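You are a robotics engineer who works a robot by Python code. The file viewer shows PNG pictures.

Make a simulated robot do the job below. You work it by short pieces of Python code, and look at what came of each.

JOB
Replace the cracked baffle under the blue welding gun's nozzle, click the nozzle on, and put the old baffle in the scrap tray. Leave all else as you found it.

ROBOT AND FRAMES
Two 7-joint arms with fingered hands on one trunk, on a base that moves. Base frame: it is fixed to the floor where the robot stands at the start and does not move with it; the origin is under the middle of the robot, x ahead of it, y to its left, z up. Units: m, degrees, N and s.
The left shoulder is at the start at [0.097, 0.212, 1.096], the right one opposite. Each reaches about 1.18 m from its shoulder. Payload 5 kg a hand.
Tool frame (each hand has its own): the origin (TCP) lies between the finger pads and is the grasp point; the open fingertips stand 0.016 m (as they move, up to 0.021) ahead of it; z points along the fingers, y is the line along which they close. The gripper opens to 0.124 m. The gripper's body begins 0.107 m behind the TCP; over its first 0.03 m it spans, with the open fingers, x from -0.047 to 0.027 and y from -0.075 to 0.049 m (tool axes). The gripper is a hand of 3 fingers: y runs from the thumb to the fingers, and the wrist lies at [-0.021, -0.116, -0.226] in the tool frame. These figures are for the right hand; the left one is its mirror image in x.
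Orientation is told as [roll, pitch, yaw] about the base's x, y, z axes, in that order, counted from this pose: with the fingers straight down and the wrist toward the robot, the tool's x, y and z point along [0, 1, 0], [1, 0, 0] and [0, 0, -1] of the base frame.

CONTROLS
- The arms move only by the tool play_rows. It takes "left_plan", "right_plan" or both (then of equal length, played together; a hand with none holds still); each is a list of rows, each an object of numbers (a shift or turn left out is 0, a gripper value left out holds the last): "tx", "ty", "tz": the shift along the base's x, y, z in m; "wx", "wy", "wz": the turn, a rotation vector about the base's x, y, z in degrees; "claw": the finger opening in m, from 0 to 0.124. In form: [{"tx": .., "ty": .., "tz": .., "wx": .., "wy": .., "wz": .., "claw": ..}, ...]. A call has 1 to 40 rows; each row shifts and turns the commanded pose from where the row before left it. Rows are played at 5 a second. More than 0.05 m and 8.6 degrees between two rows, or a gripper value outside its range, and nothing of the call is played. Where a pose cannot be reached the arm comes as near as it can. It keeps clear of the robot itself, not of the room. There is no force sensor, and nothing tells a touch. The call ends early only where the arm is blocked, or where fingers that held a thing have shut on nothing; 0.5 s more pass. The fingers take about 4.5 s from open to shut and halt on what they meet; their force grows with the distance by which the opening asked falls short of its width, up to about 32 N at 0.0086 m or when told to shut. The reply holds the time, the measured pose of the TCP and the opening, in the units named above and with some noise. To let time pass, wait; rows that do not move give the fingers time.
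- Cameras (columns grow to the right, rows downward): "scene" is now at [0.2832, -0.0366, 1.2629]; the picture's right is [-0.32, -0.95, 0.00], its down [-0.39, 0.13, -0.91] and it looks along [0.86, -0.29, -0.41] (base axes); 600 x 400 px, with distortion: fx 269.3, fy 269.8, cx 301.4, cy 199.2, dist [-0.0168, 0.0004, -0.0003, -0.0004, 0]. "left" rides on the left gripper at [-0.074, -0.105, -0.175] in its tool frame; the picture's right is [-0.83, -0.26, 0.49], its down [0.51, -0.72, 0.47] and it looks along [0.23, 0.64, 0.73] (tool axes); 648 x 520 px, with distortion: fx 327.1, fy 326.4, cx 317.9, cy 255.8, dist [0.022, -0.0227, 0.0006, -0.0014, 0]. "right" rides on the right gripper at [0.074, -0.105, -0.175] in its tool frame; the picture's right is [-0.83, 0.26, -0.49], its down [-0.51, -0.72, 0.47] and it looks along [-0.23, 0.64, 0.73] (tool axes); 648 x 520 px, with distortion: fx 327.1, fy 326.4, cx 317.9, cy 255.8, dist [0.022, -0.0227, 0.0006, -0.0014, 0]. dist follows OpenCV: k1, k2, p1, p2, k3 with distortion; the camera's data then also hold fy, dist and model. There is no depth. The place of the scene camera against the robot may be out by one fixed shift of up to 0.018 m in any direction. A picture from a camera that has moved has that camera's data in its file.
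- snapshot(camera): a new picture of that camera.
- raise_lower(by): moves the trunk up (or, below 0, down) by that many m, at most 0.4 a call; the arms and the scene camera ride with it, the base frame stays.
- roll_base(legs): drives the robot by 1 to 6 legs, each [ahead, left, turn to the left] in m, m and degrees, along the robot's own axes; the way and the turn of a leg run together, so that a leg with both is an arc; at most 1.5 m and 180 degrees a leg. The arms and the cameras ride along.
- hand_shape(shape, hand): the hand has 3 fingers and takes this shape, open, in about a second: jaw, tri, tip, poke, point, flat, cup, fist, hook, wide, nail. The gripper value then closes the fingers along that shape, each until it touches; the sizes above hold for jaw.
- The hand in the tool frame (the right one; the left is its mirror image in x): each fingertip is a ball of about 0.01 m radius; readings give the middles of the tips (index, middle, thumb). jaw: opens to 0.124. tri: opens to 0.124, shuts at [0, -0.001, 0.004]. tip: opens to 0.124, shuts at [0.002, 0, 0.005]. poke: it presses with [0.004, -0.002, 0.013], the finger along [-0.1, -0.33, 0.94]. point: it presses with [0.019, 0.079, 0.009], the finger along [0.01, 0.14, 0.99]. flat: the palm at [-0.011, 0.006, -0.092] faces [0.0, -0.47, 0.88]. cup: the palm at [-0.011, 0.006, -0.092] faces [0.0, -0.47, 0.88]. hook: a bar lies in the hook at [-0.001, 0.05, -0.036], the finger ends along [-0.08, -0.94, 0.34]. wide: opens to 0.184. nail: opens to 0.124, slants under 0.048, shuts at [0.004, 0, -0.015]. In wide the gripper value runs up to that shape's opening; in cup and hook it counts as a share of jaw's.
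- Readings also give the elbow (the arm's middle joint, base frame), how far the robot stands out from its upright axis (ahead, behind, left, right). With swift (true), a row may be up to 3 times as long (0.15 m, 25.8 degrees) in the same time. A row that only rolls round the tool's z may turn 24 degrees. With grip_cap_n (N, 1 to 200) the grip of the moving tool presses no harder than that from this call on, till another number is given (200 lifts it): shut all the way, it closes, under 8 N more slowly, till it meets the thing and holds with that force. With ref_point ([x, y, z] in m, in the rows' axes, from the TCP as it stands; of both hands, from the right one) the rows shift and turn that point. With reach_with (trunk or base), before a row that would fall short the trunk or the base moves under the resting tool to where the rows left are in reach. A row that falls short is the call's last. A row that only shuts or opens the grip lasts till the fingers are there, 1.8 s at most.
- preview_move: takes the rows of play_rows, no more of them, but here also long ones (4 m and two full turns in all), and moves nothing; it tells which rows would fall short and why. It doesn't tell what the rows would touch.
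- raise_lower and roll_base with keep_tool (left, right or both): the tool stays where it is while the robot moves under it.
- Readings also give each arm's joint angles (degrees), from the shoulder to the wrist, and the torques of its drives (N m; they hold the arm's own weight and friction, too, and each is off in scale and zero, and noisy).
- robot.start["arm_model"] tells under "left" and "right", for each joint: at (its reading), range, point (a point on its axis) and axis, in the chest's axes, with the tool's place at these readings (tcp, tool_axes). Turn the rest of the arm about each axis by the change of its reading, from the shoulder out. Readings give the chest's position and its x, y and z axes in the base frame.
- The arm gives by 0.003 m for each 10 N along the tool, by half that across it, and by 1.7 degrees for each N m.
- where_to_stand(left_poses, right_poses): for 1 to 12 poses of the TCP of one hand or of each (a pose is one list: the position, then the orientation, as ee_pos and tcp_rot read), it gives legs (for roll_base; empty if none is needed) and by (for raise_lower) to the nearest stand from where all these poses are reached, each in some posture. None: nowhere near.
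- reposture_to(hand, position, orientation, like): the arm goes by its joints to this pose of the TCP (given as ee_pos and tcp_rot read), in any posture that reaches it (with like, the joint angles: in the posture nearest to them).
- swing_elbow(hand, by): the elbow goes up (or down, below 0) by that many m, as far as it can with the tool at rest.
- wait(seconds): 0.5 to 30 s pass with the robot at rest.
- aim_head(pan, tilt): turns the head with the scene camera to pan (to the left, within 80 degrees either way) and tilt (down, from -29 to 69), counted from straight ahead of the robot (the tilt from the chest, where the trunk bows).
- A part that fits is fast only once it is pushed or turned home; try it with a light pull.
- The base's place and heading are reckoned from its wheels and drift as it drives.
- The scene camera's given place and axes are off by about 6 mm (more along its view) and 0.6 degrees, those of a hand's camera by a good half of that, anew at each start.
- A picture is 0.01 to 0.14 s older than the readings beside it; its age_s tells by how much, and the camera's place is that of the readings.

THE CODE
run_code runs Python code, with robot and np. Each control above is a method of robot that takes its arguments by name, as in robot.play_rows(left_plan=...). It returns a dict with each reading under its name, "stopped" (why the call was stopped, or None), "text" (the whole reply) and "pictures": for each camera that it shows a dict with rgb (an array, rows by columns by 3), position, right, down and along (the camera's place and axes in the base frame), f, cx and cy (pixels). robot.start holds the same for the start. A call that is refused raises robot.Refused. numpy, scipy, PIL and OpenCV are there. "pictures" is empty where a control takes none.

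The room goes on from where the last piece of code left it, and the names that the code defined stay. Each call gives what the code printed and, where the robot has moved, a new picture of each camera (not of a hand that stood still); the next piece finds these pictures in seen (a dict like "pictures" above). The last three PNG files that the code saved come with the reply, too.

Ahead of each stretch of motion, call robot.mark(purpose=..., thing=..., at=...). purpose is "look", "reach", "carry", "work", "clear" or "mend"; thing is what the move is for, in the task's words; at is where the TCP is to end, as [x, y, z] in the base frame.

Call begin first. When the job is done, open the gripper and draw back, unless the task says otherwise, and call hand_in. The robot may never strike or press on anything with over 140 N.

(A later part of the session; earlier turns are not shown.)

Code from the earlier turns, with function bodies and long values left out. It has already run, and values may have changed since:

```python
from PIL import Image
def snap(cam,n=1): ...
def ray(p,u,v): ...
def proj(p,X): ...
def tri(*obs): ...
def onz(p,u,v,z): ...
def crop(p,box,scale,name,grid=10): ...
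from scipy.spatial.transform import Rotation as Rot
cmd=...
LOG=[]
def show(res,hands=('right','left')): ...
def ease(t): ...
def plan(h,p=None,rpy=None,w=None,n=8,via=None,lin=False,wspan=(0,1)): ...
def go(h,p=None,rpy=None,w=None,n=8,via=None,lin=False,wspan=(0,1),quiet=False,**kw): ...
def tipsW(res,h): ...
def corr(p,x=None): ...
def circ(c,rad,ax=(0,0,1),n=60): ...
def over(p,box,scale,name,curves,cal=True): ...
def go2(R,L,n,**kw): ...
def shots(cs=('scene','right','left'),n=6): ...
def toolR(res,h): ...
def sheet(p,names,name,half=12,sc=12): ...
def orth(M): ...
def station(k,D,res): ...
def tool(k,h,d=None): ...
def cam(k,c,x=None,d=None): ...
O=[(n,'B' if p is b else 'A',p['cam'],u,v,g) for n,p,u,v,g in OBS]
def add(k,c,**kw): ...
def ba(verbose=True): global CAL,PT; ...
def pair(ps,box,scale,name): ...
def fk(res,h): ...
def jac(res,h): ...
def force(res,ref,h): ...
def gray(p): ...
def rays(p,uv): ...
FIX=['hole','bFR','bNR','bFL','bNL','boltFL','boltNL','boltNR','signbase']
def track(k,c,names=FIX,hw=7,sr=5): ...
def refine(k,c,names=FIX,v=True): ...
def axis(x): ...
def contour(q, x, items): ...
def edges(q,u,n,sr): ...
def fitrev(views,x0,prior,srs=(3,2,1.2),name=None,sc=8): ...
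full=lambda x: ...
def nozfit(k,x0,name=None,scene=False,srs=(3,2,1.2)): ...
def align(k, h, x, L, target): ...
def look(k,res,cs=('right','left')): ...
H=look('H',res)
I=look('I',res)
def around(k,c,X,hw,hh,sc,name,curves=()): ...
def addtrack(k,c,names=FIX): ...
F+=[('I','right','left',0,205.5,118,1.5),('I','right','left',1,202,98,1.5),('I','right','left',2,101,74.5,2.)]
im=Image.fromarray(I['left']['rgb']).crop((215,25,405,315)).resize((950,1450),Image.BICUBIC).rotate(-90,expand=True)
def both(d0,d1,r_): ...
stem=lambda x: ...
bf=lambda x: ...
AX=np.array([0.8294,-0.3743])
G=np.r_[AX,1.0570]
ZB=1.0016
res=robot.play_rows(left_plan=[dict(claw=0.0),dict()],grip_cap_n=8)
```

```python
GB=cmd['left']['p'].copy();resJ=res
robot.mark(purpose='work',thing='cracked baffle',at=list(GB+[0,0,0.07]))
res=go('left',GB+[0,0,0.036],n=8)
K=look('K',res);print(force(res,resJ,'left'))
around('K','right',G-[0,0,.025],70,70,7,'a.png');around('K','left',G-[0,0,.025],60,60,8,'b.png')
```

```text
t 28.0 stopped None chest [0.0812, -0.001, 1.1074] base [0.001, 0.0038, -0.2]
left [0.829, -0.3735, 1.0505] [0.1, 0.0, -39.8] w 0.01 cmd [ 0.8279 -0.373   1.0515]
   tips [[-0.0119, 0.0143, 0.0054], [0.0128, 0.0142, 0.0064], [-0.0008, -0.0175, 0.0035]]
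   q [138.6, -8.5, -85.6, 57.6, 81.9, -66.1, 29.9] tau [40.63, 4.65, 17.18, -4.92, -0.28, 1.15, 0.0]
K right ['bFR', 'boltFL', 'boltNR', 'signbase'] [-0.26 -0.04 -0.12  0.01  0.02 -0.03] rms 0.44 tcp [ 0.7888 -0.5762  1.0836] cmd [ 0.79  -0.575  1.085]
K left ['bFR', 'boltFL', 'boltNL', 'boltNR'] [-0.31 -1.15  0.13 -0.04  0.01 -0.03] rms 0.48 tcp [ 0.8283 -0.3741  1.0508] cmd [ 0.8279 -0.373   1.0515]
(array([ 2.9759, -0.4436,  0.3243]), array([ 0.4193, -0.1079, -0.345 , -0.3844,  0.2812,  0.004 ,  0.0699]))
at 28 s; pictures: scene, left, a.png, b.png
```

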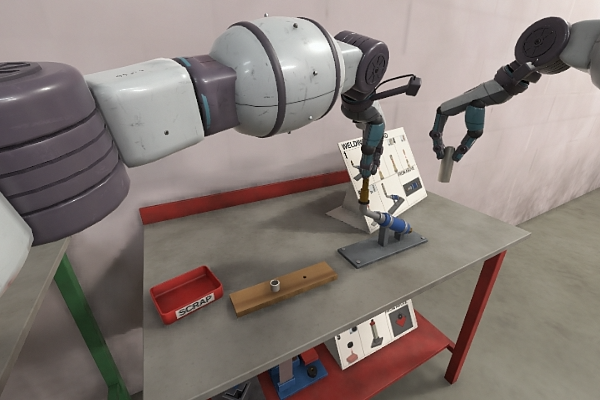

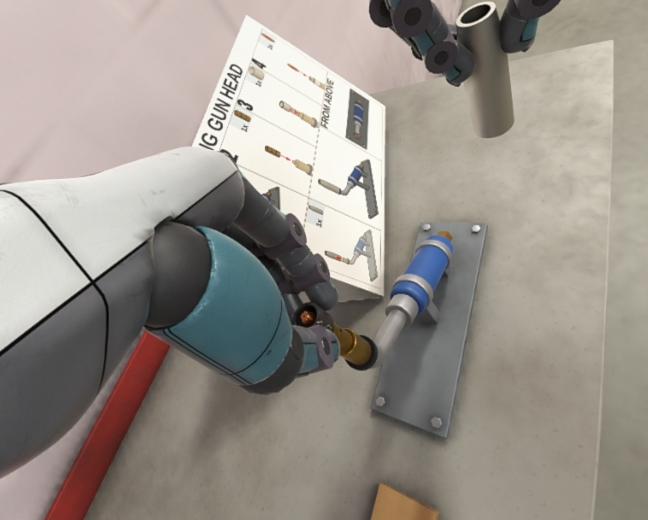

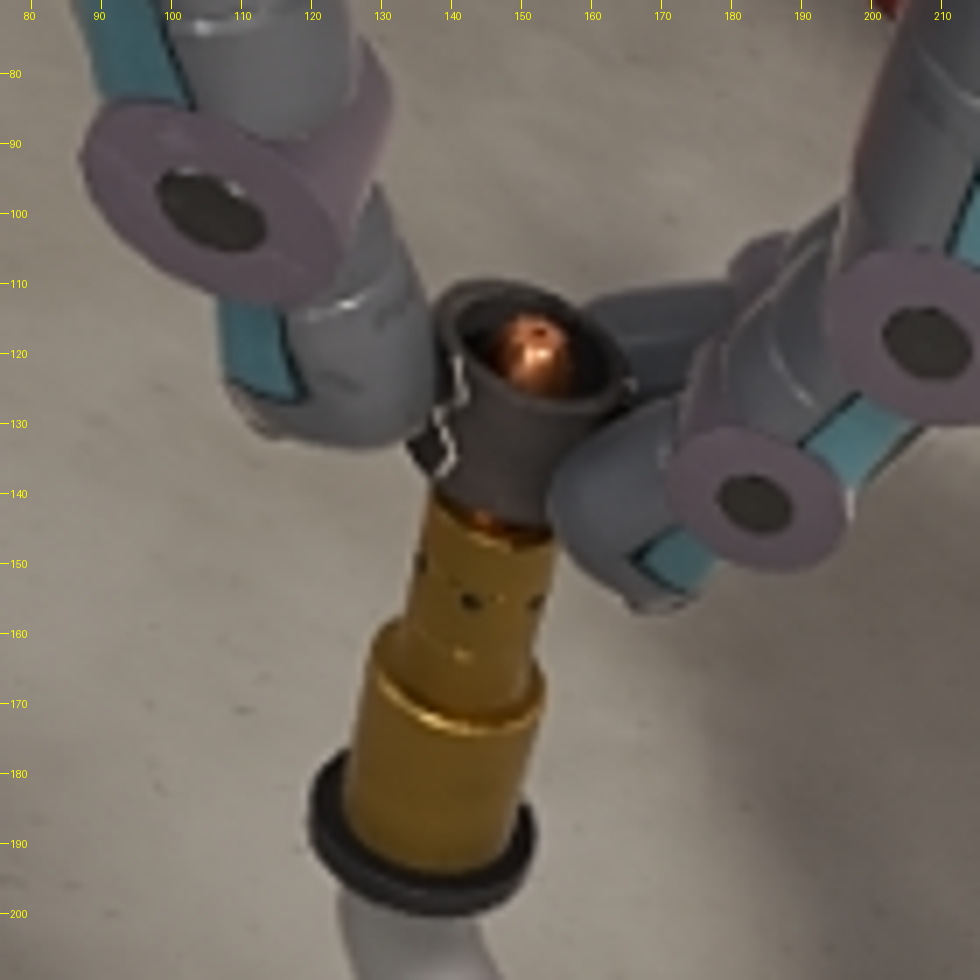

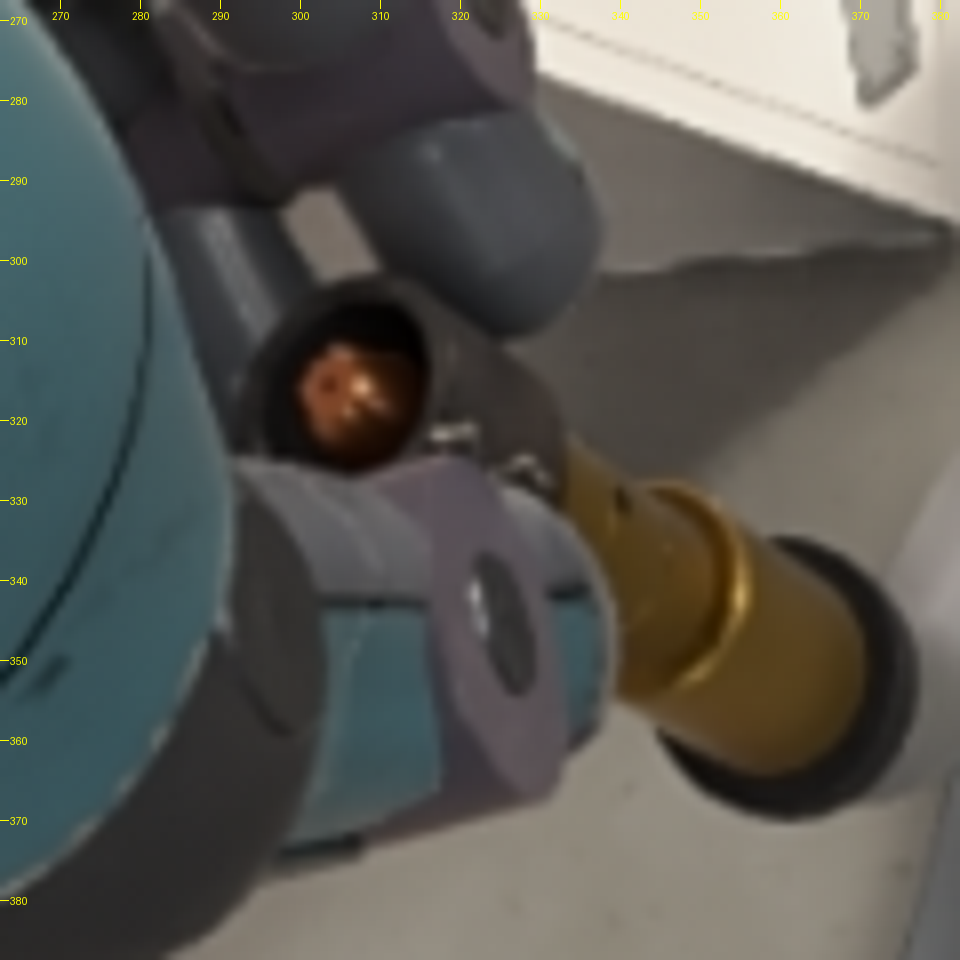

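```python
def rect(c,a,b,th,z):
    u=np.array([np.cos(np.radians(th)),np.sin(np.radians(th))]);v=np.array([-u[1],u[0]]);c=np.array(c);K=[c+a*u+b*v,c-a*u+b*v,c-a*u-b*v,c+a*u-b*v]
    return np.array([[*(K[i]*(1-f)+K[(i+1)%4]*f),z] for i in range(4) for f in np.linspace(0,1,20)])
cs=[tri((cam('A','scene'),*a),(cam('A','left'),*b_)) for a,b_ in zip([(205.5,263.5),(223,285),(162,316),(148,288.5)],[(385,338),(435,385),(378,448),(337,392)])]
print(cs);Cn=np.array([c[0] for c in cs]);TC=Cn.mean(0);print(TC,np.linalg.norm(Cn[0]-Cn[1]),np.linalg.norm(Cn[2]-Cn[1]));th=np.degrees(np.arctan2(*(Cn[0]-Cn[1]+Cn[3]-Cn[2])[[1,0]]));print(th)
cv=[rect(TC[:2],0.051,0.063,th,TC[2]),rect(TC[:2],0.048,0.06,th,0.805)]
over(cam('A','scene'),(140,255,230,330),10,'a.png',cv,cal=False);over(cam('A','left'),(330,330,445,455),7,'b.png',cv,cal=False)
```

```text
[(array([0.878 , 0.0242, 0.8361]), [0.0006, 0.0006]), (array([ 0.7785, -0.0145,  0.8425]), [0.0011, 0.0011]), (array([0.7349, 0.103 , 0.8352]), [0.0017, 0.0017]), (array([0.8358, 0.1443, 0.827 ]), [0.0031, 0.0031])]
[0.8068 0.0643 0.8352] 0.10699292980109404 0.12543682753349578
21.758194252606025
at 28 s; pictures: a.png, b.png
```

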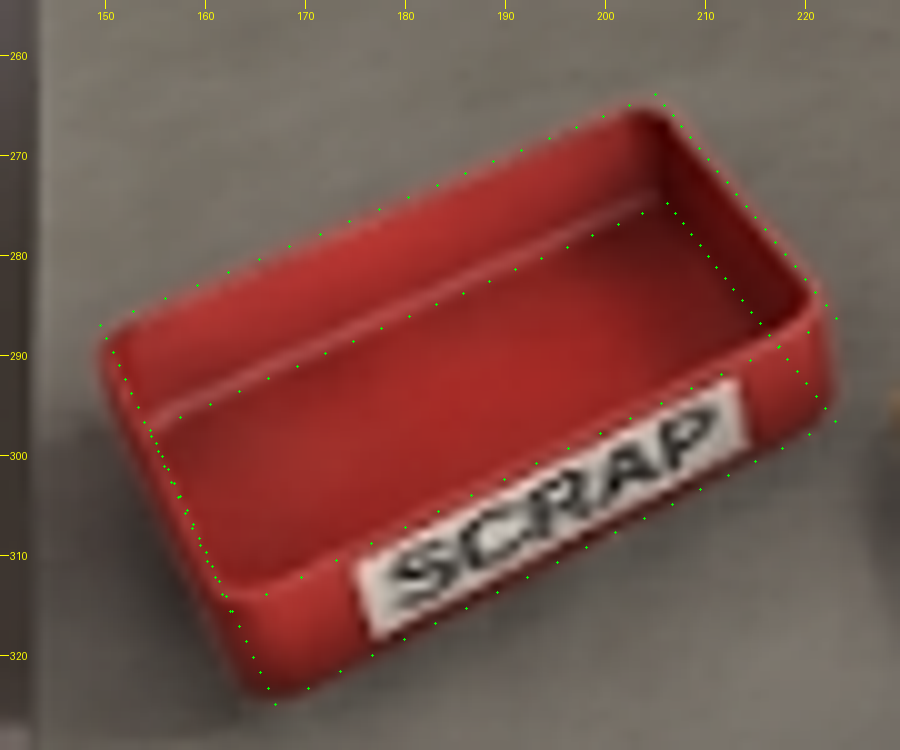

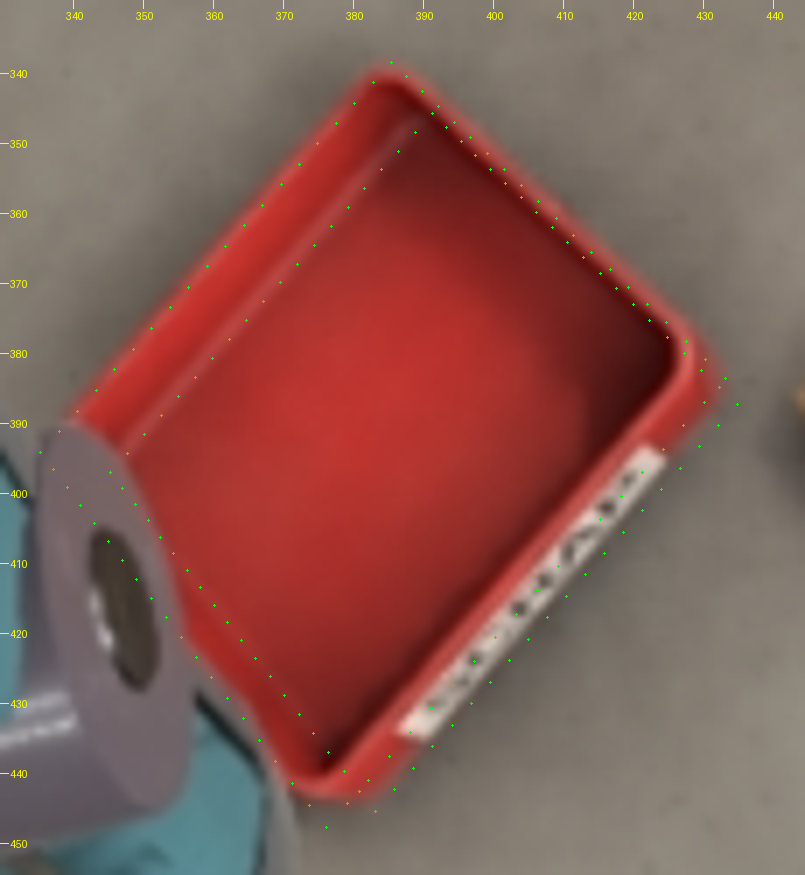

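```python
print([onz(cam('A','left'),*uv,0.803) for uv in [(70,458),(0,490),(190,458),(235,400),(260,515)]])
DROP=np.array([0.806,0.063,0.8275])
robot.mark(purpose='carry',thing='cracked baffle',at=list(DROP))
r1,n1=plan('left',GB+[0,0,0.068],n=3,lin=True);old=cmd['left'];cmd['left']=n1
r2,n2=plan('left',DROP,[0,0,-25],n=20,via=[[0.828,-0.36,1.14],[0.81,0.065,1.08],[0.806,0.063,0.92]])
print(max(np.linalg.norm([q['tx'],q['ty'],q['tz']]) for q in r2));pv=robot.preview_move(left_plan=r1+r2)['text'];print(pv)
if 'every row' in pv and max(np.linalg.norm([q['tx'],q['ty'],q['tz']]) for q in r2)<0.05:
    res=robot.play_rows(left_plan=r1+r2);cmd['left']=n2;show(res)
    L=look('L',res);around('L','left',DROP,130,110,4,'a.png');around('L','scene',DROP,60,50,8,'b.png')
else: cmd['left']=old
```

```text
[array([0.9895, 0.9215, 0.803 ]), array([1.0055, 1.2551, 0.803 ]), array([0.854 , 0.5021, 0.803 ]), array([0.9206, 0.3754, 0.803 ]), array([0.7175, 0.3475, 0.803 ])]
0.06038475299103271
every row is in reach
left fingertips at the last pose, as now bent (base frame): [[0.813, 0.046, 0.822], [0.823, 0.068, 0.821], [0.79, 0.069, 0.824]]
at 28 s; pictures: scene
```

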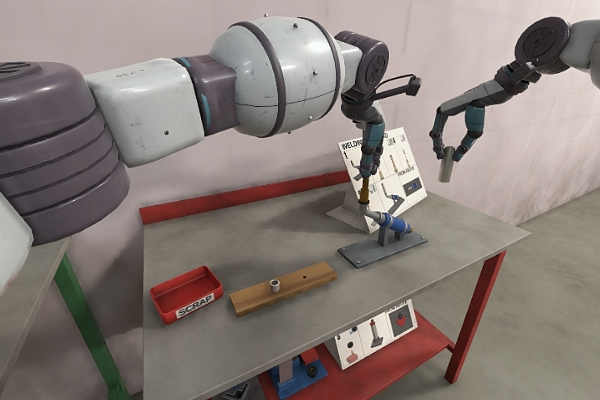

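```python
def bezier(ctrl,m=60):
    t=np.linspace(0,1,m)[:,None];q=[np.array(c,float)[None]*np.ones((m,1)) for c in ctrl]
    while len(q)>1:q=[a*(1-t)+b*t for a,b in zip(q,q[1:])]
    return q[0]
def flow(h,segs,n,rpy=None,w=None,rspan=(0,1),wspan=(0,1)):
    c=cmd[h];P=[c['p'][None]]
    for sg in segs:P.append(bezier([P[-1][-1]]+list(sg))[1:])
    P=np.vstack(P);sl=np.r_[0,np.cumsum(np.linalg.norm(np.diff(P,axis=0),axis=1))];ts=np.linspace(0,1,n+1)
    Q=np.stack([np.interp(ease(ts)*sl[-1],sl,P[:,i]) for i in range(3)],1)
    Rb=c['R'] if rpy is None else Rot.from_euler('xyz',rpy,degrees=True);rv=(Rb*c['R'].inv()).as_rotvec(degrees=True)
    fr=ease(np.clip((ts-rspan[0])/(rspan[1]-rspan[0]),0,1));fw=np.clip((ts-wspan[0])/(wspan[1]-wspan[0]),0,1);rows=[]
    for i in range(n):
        row=dict(zip(('tx','ty','tz','wx','wy','wz'),map(float,np.r_[Q[i+1]-Q[i],rv*(fr[i+1]-fr[i])])))
        if w is not None and fw[i+1]>0:row['claw']=float(c['w']+(w-c['w'])*fw[i+1])
        rows.append(row)
    return rows,dict(p=P[-1].copy(),R=Rb,w=c['w'] if w is None else w),Q
def run(h,rows,new,Q=None,**kw):
    res=robot.play_rows(**{h+'_plan':rows},**kw);cmd[h]=new;LOG.append(res);show(res,(h,))
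    if res['stopped']:print(res['text'])
    return res
pl=flow('left',[[GB+[0,0,0.07]],[GB+[0,0,0.11],[0.825,-0.31,1.13],[0.82,-0.22,1.10]],[[0.81,-0.04,1.04],[0.806,0.063,0.98],[0.806,0.063,0.87]],[DROP]],24,[0,0,-25],rspan=(0.2,0.9))
print(pl[2][:8])
res=run('left',*pl)
L=look('L',res);around('L','left',DROP,130,110,4,'a.png');around('L','scene',DROP,60,50,8,'b.png')
```

```text
[[ 0.8279 -0.373   1.0515]
 [ 0.8279 -0.373   1.0542]
 [ 0.8279 -0.373   1.0624]
 [ 0.8279 -0.373   1.0759]
 [ 0.8278 -0.3718  1.0943]
 [ 0.8272 -0.3574  1.1117]
 [ 0.8259 -0.331   1.1189]
 [ 0.8243 -0.2996  1.1185]]
t 33.2 stopped None chest [0.0805, -0.0009, 1.1089] base [0.001, 0.0038, -0.2]
left [0.8036, 0.0622, 0.8263] [-0.1, 0.2, -24.9] w 0.0092 cmd [0.806  0.063  0.8275]
   tips [[-0.0119, 0.0143, 0.0054], [0.0128, 0.0142, 0.0064], [0.0006, -0.0175, 0.004]]
   q [124.6, 42.1, -93.9, 104.8, 62.3, -57.9, 46.4] tau [35.45, -0.78, 21.74, -2.56, -0.57, 1.2, 0.06]
L right ['bFR', 'boltFL', 'boltNR', 'signbase'] [-0.15 -0.02 -0.15  0.    0.01 -0.03] rms 0.35 tcp [ 0.7888 -0.5759  1.0839] cmd [ 0.79  -0.575  1.085]
L left ['hole', 'bFL', 'bNL'] [ 1.53  1.13  0.01  0.02  0.01 -0.03] rms 1.5 tcp [0.8051 0.0633 0.8266] cmd [0.806  0.063  0.8275]
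at 33 s; pictures: scene, left, a.png, b.png
```

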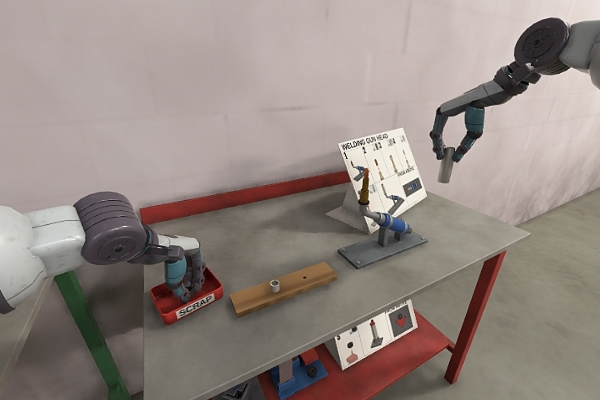

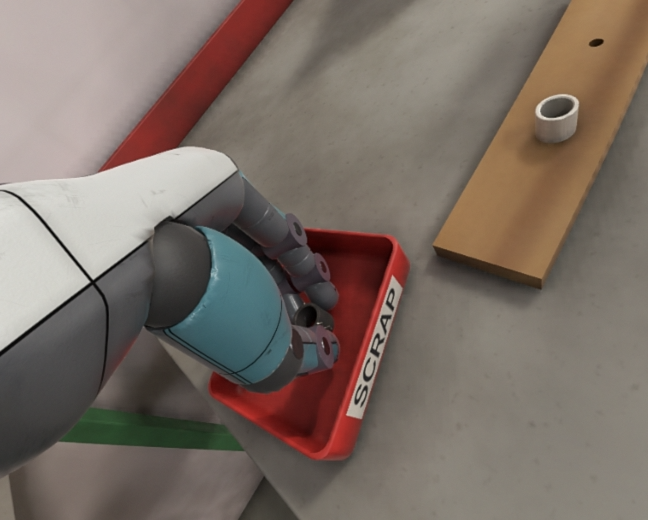

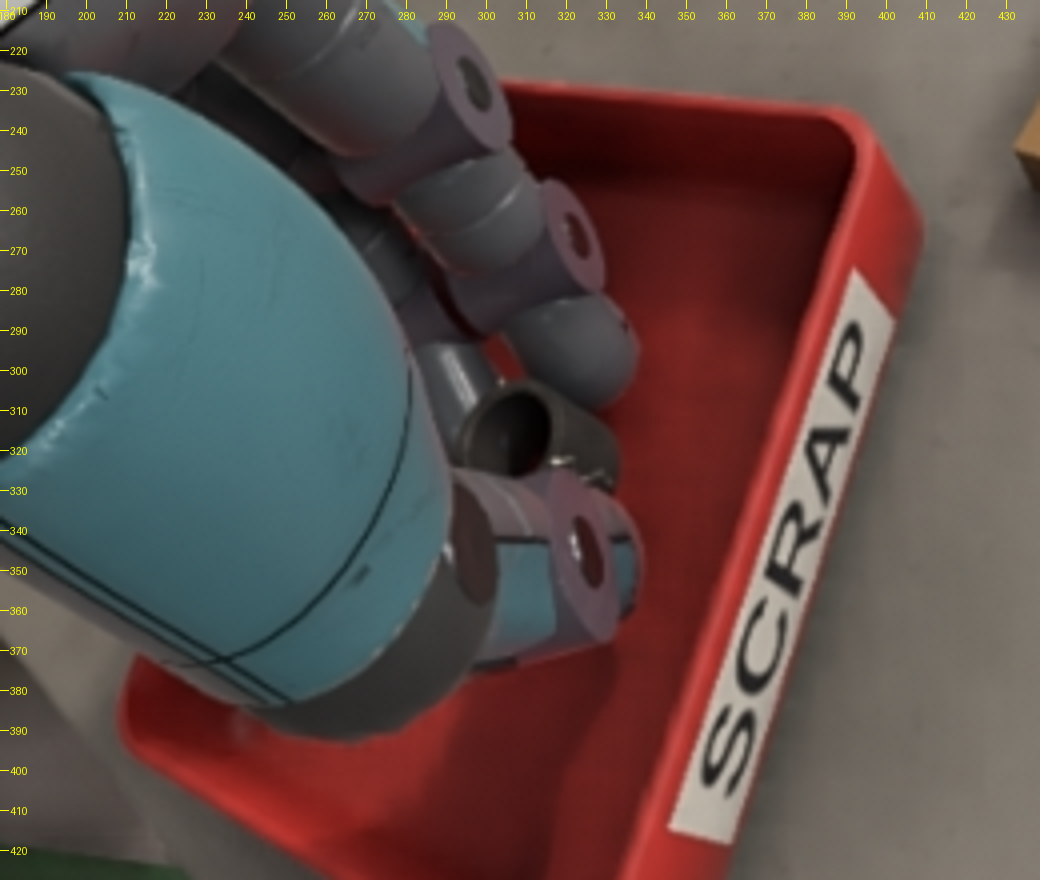

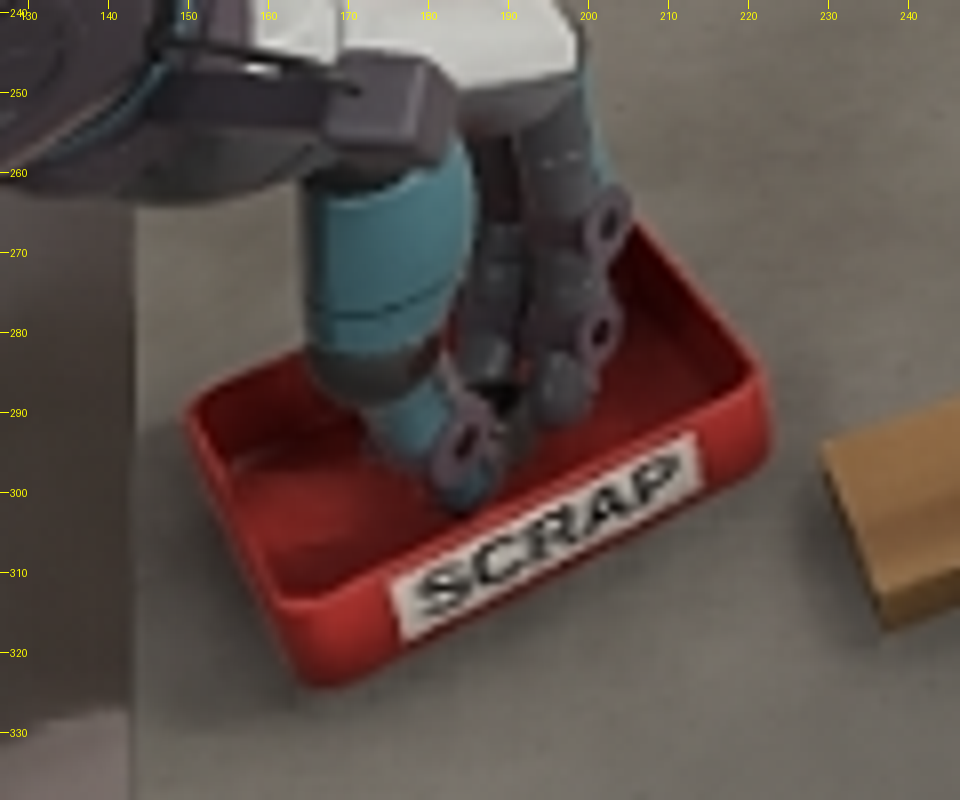

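```python
sheet(dict(L['left']),['hole','bFL','bNL','baf'],'a.png',half=14,sc=11)
crop(L['left'],(520,80,595,155),12,'b.png')
```

```text
at 33 s; pictures: t.png, a.png, b.png
```

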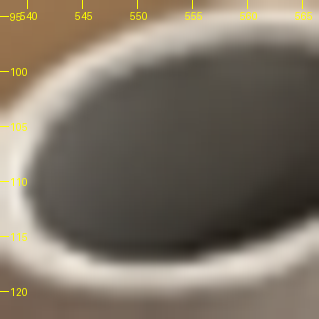

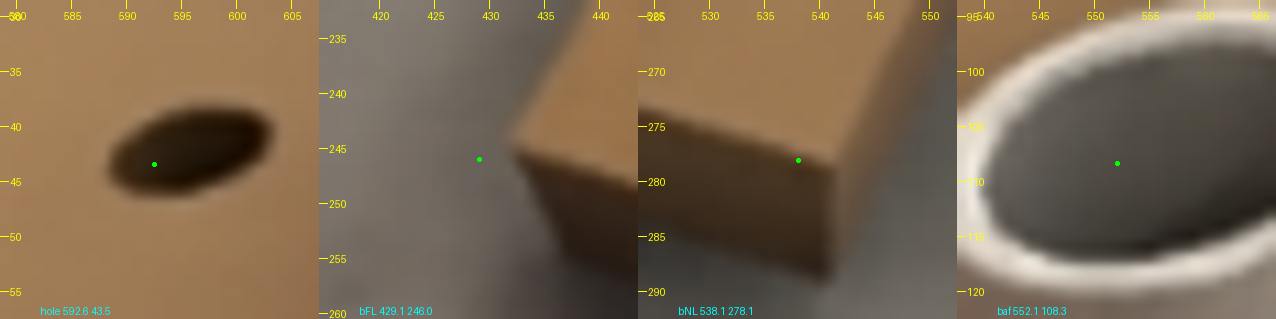

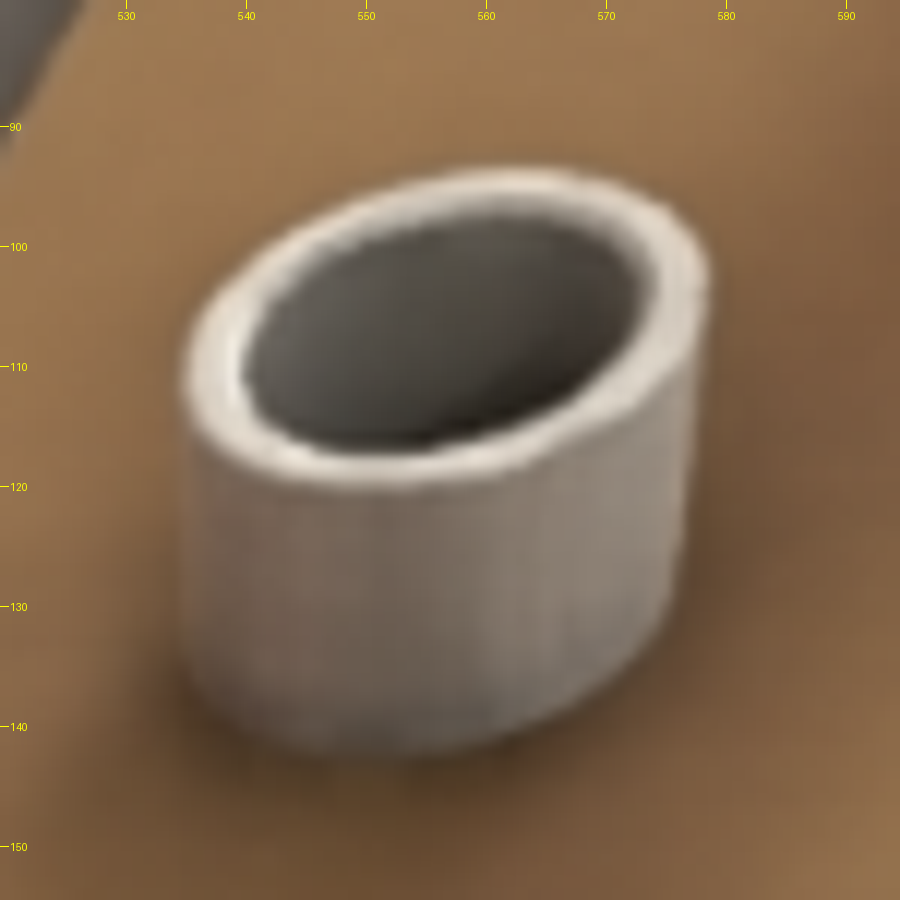

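```python
add('L','left',hole=(595.9,42.4),bFL=(431.5,244.6),bNL=(541.5,279),baf=(556.6,107.0))
ba(False);print({k:PT[k] for k in('baf','hole','bFL','bNL','tip')},CAL,tool('L','left')[0])
BF=PT['baf'].copy();ty40=np.array([np.cos(np.radians(-40)),np.sin(np.radians(-40)),0])
t,R=tool('J','left');print('old baffle in tool',R.T@(np.r_[AX,ZB]-t))
res=robot.play_rows(left_plan=[dict(tz=-0.0025)]);cmd['left']['p']+=[0,0,-0.0025]
robot.mark(purpose='clear',thing='cracked baffle',at=[0.806,0.063,0.87])
res=robot.play_rows(left_plan=[dict(claw=0.034)]);cmd['left']['w']=0.034
HV=BF-0.002*ty40+[0,0,0.035]
robot.mark(purpose='reach',thing='new baffle',at=[HV[0],HV[1],0.831])
pl=flow('left',[[[0.806,0.063,0.862]],[[0.806,0.063,0.915],HV+[0,0,0.055],HV]],12,[0,0,-40],w=0.038,rspan=(0.2,1))
res=run('left',*pl)
M=look('M',res);around('M','left',BF,70,60,8,'a.png',[circ(BF,0.0103)]);crop(M['scene'],(140,220,330,335),7,'b.png')
```

```text
{'baf': array([ 0.7628, -0.1237,  0.8331]), 'hole': array([ 0.7787, -0.2006,  0.815 ]), 'bFL': array([ 0.7783, -0.0229,  0.815 ]), 'bNL': array([ 0.7189, -0.0332,  0.8151]), 'tip': array([ 0.8291, -0.3742,  1.0574])} [-3.8618  5.3416 11.6109 -0.0391 -0.6675 -0.1041  0.0634  3.1537  0.7533
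 -5.8029 -0.2833 -0.1439  0.2512 -0.0536  1.207   2.6189  3.4849 -0.0756
  0.2406 -0.1181  0.0689  0.7843] [0.8041 0.0624 0.8265]
old baffle in tool [0.0007 0.0016 0.0123]
t 38.1 stopped None chest [0.0815, -0.0002, 1.1066] base [0.001, 0.0038, -0.2]
left [0.7606, -0.1221, 0.8674] [0.3, 0.2, -40.1] w 0.0347 cmd [ 0.7613 -0.1224  0.8681]
   tips [[-0.0119, 0.0283, 0.006], [0.0121, 0.0289, 0.005], [0.0002, -0.0286, 0.0041]]
   q [127.7, 25.7, -92.7, 101.8, 67.0, -59.1, 43.0] tau [37.54, -0.4, 21.59, -2.83, -0.63, 1.12, 0.13]
M right ['bFR', 'boltFL', 'boltNR', 'signbase'] [-0.08  0.08 -0.14  0.01  0.   -0.02] rms 0.42 tcp [ 0.7889 -0.5756  1.0837] cmd [ 0.79  -0.575  1.085]
M left ['hole', 'bFR', 'bFL', 'boltFL', 'boltNL', 'signbase'] [-0.44 -0.42  0.12 -0.04 -0.02 -0.02] rms 0.39 tcp [ 0.7603 -0.1221  0.8673] cmd [ 0.7613 -0.1224  0.8681]
at 38 s; pictures: scene, left, a.png, b.png
```

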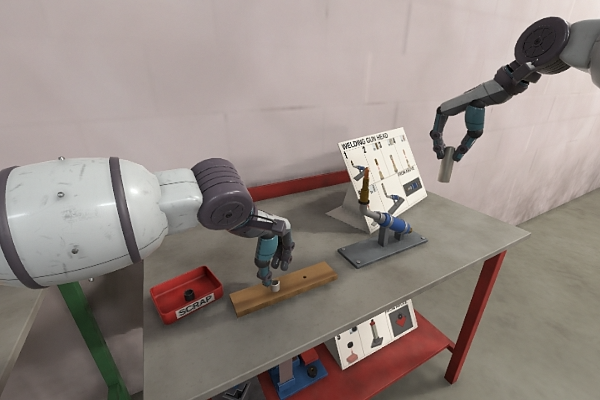

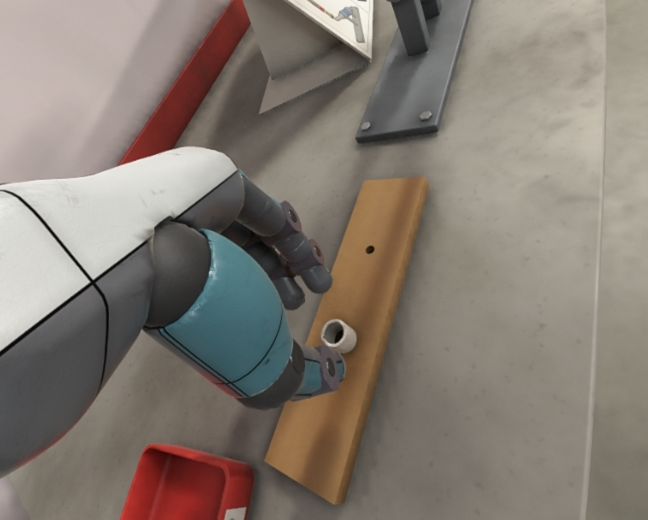

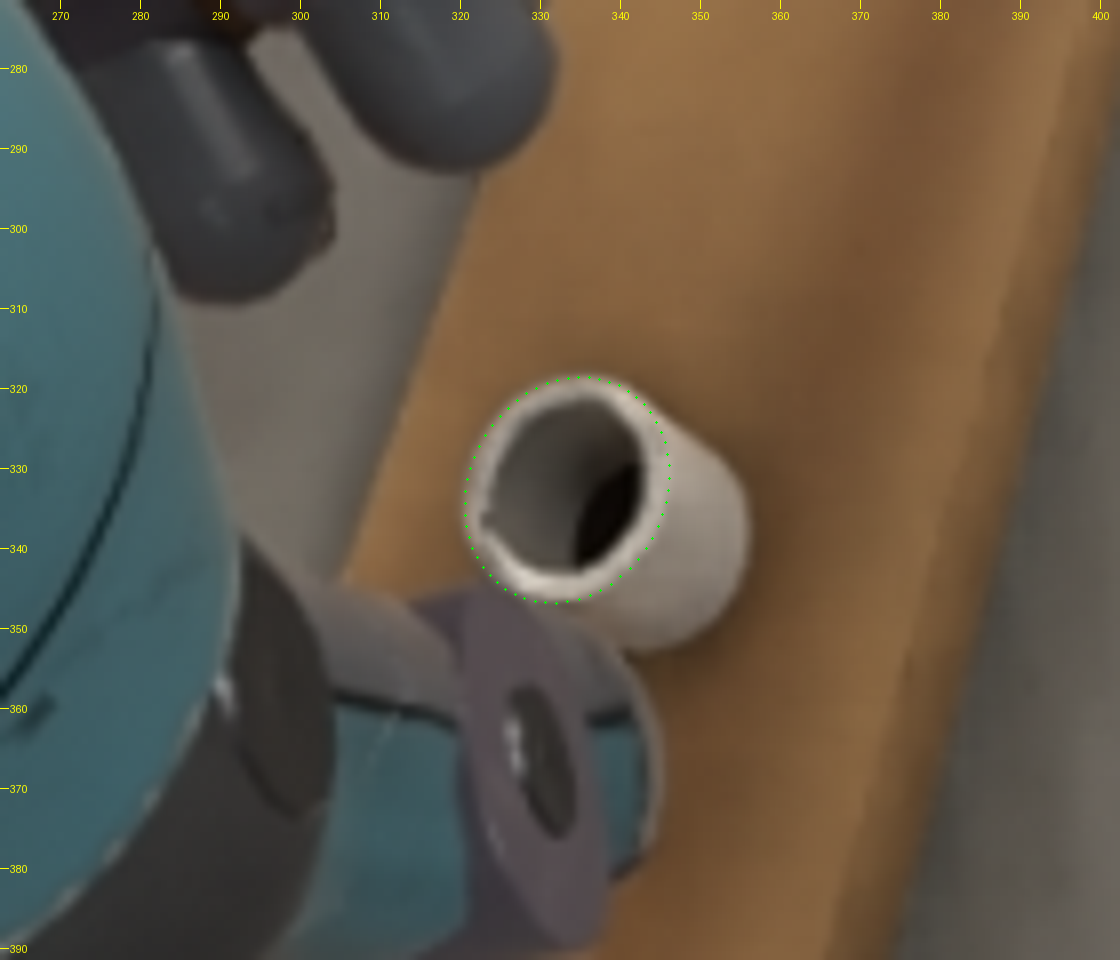

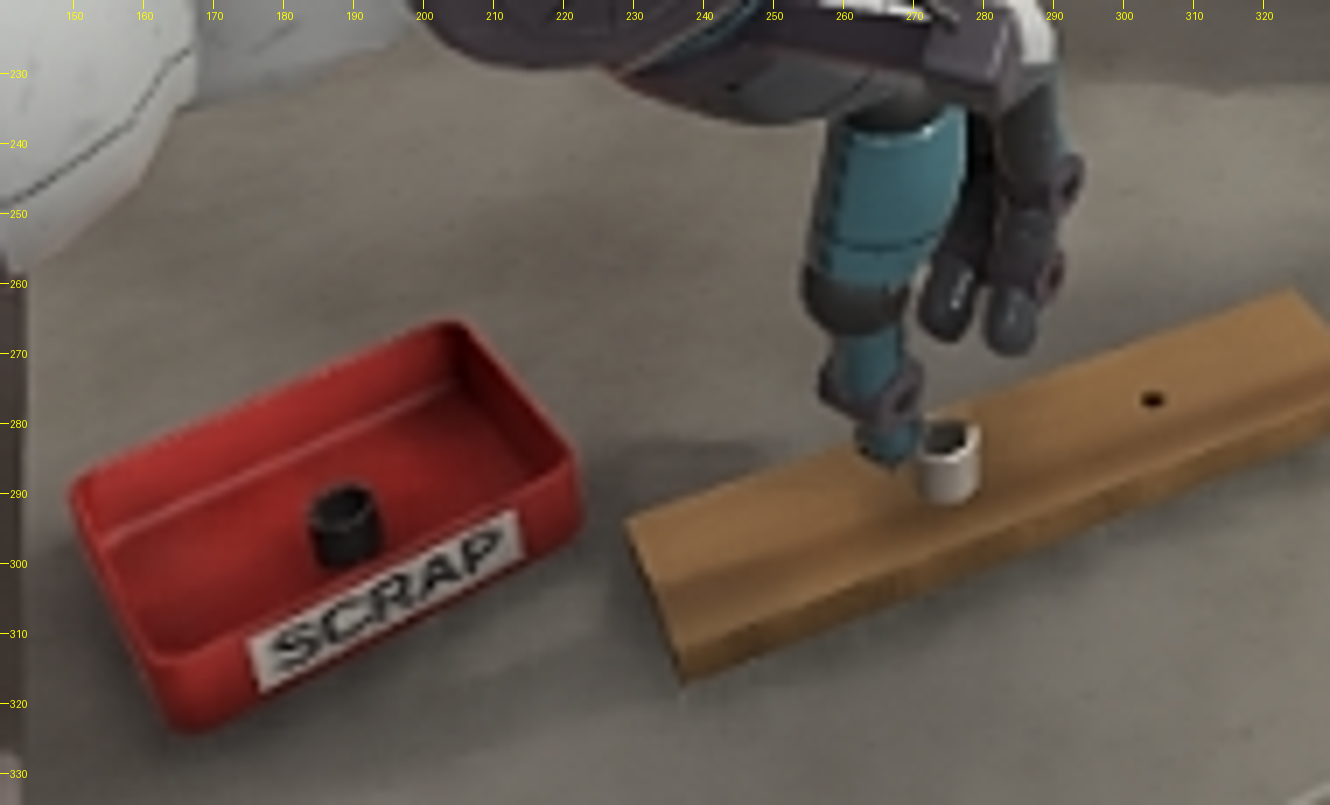

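```python
res=go('left',[0.7619,-0.1233,0.8322],w=0.03,n=5,wspan=(0.3,1),quiet=True)
res=robot.play_rows(left_plan=[dict(claw=0.0),dict()],grip_cap_n=8);cmd['left']['w']=0;show(res)
N=look('N',res)
pair([L['left'],N['left']],(270,270,360,370),8,'a.png');crop(N['scene'],(230,240,330,320),9,'b.png')
pair([H['right'],N['right']],(240,250,360,400),6,'c.png')
```

```text
t 41.1 stopped None chest [0.0815, -0.0002, 1.1066] base [0.001, 0.0038, -0.2]
right [0.7887, -0.5753, 1.083] [-2.0, -2.9, 20.0] w 0.0101 cmd [ 0.79  -0.575  1.085]
   tips [[0.0138, 0.0124, 0.005], [-0.0125, 0.0159, 0.0045], [-0.0008, -0.0185, 0.0032]]
   q [3.8, 113.6, 35.7, 81.7, 118.7, -55.2, -17.5] tau [28.67, 26.53, 13.31, -3.33, 0.48, 1.44, 0.25]
left [0.7615, -0.1224, 0.832] [0.3, 0.2, -40.1] w 0.0101 cmd [ 0.7619 -0.1233  0.8322]
   tips [[-0.0129, 0.0152, 0.0051], [0.0121, 0.0152, 0.0045], [-0.0009, -0.0161, 0.004]]
   q [125.5, 25.5, -94.3, 101.3, 64.2, -57.1, 43.9] tau [38.07, -0.43, 21.98, -2.02, -0.37, 1.1, 0.01]
N right ['bFR', 'boltFL', 'boltNR', 'signbase'] [ 0.32  0.05 -0.02  0.01 -0.02 -0.03] rms 0.35 tcp [ 0.7888 -0.5756  1.0836] cmd [ 0.79  -0.575  1.085]
N left ['hole', 'bFR', 'bFL', 'boltFL', 'boltNL', 'signbase'] [ 0.95 -0.82  1.   -0.05 -0.02 -0.01] rms 0.45 tcp [ 0.7616 -0.1224  0.8322] cmd [ 0.7619 -0.1233  0.8322]
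at 41 s; pictures: scene, left, a.png, b.png, c.png
```

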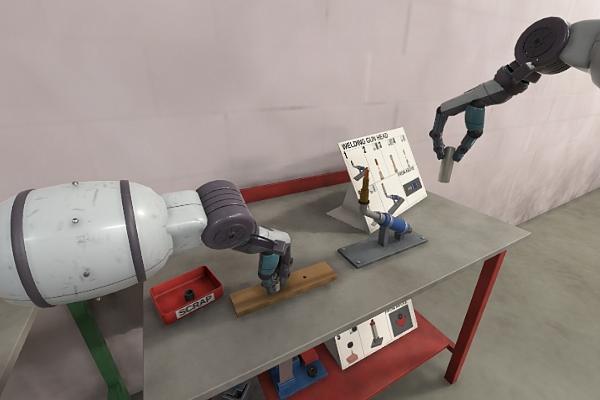

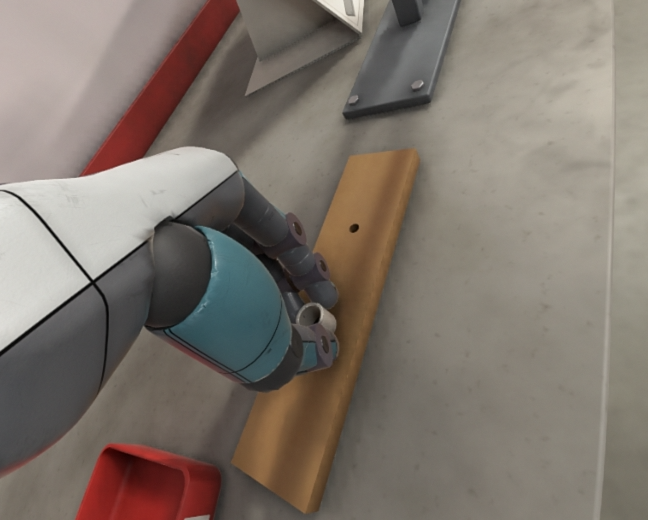

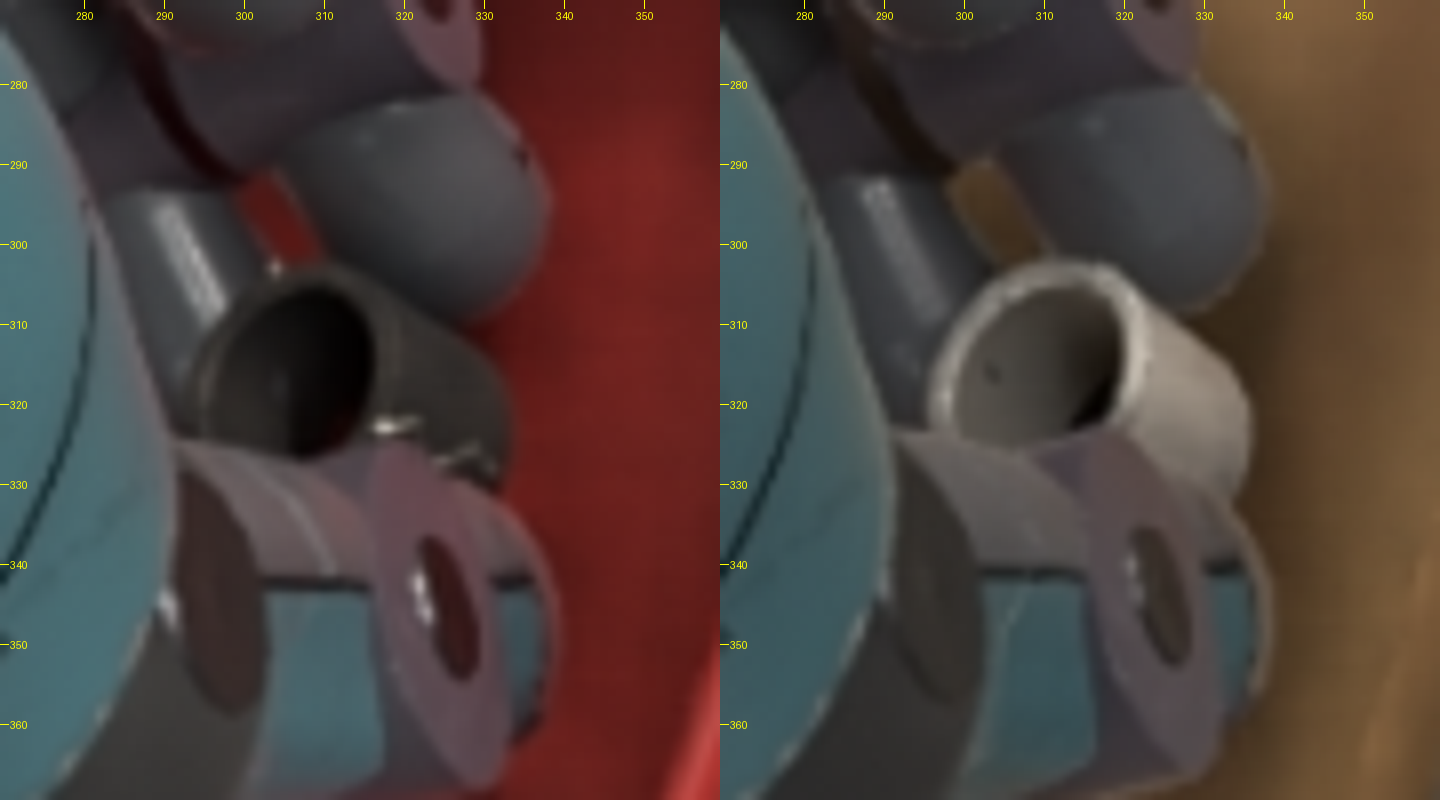

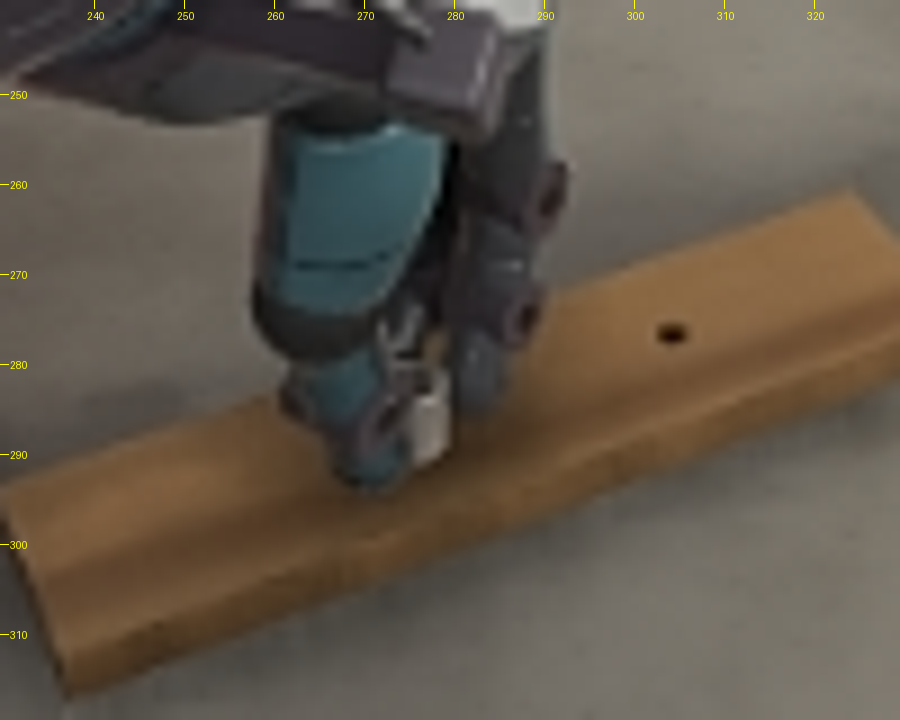

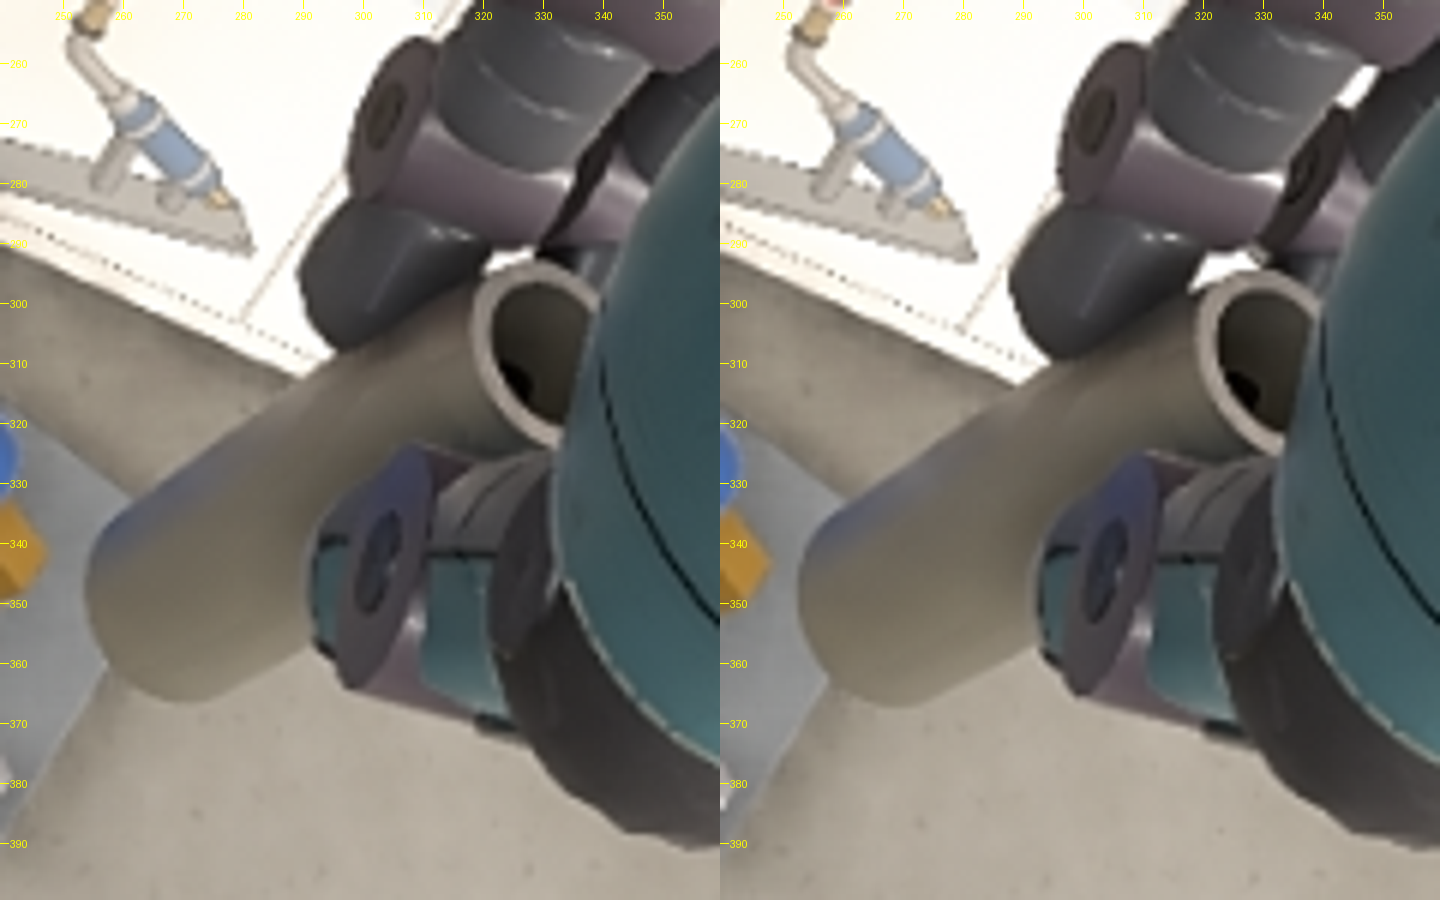

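```python
robot.mark(purpose='carry',thing='new baffle',at=[0.828,-0.373,1.019])
res=go('left',cmd['left']['p']+[0,0,0.03],n=4)
N2=look('N2',res)
pair([N['left'],N2['left']],(270,270,370,370),7,'a.png');crop(N2['scene'],(230,230,330,310),9,'b.png')
```

```text
t 42.2 stopped None chest [0.0816, -0.0002, 1.1066] base [0.001, 0.0038, -0.2]
left [0.7609, -0.1242, 0.862] [0.3, 0.1, -40.1] w 0.0089 cmd [ 0.7619 -0.1233  0.8622]
   tips [[-0.0129, 0.0152, 0.0051], [0.0121, 0.0152, 0.0045], [-0.0009, -0.0161, 0.004]]
   q [127.1, 25.5, -92.6, 101.6, 66.4, -59.0, 43.1] tau [37.72, -0.25, 21.46, -2.79, -0.5, 1.12, 0.06]
N2 right ['bFR', 'boltFL', 'boltNR', 'signbase'] [ 0.27  0.01 -0.05  0.   -0.02 -0.03] rms 0.41 tcp [ 0.7888 -0.5756  1.0835] cmd [ 0.79  -0.575  1.085]
N2 left ['hole', 'bFR', 'bFL', 'boltFL', 'boltNL', 'signbase'] [ 0.02 -0.6   0.22 -0.01 -0.01 -0.04] rms 0.43 tcp [ 0.7607 -0.124   0.8621] cmd [ 0.7619 -0.1233  0.8622]
at 42 s; pictures: scene, left, a.png, b.png
```

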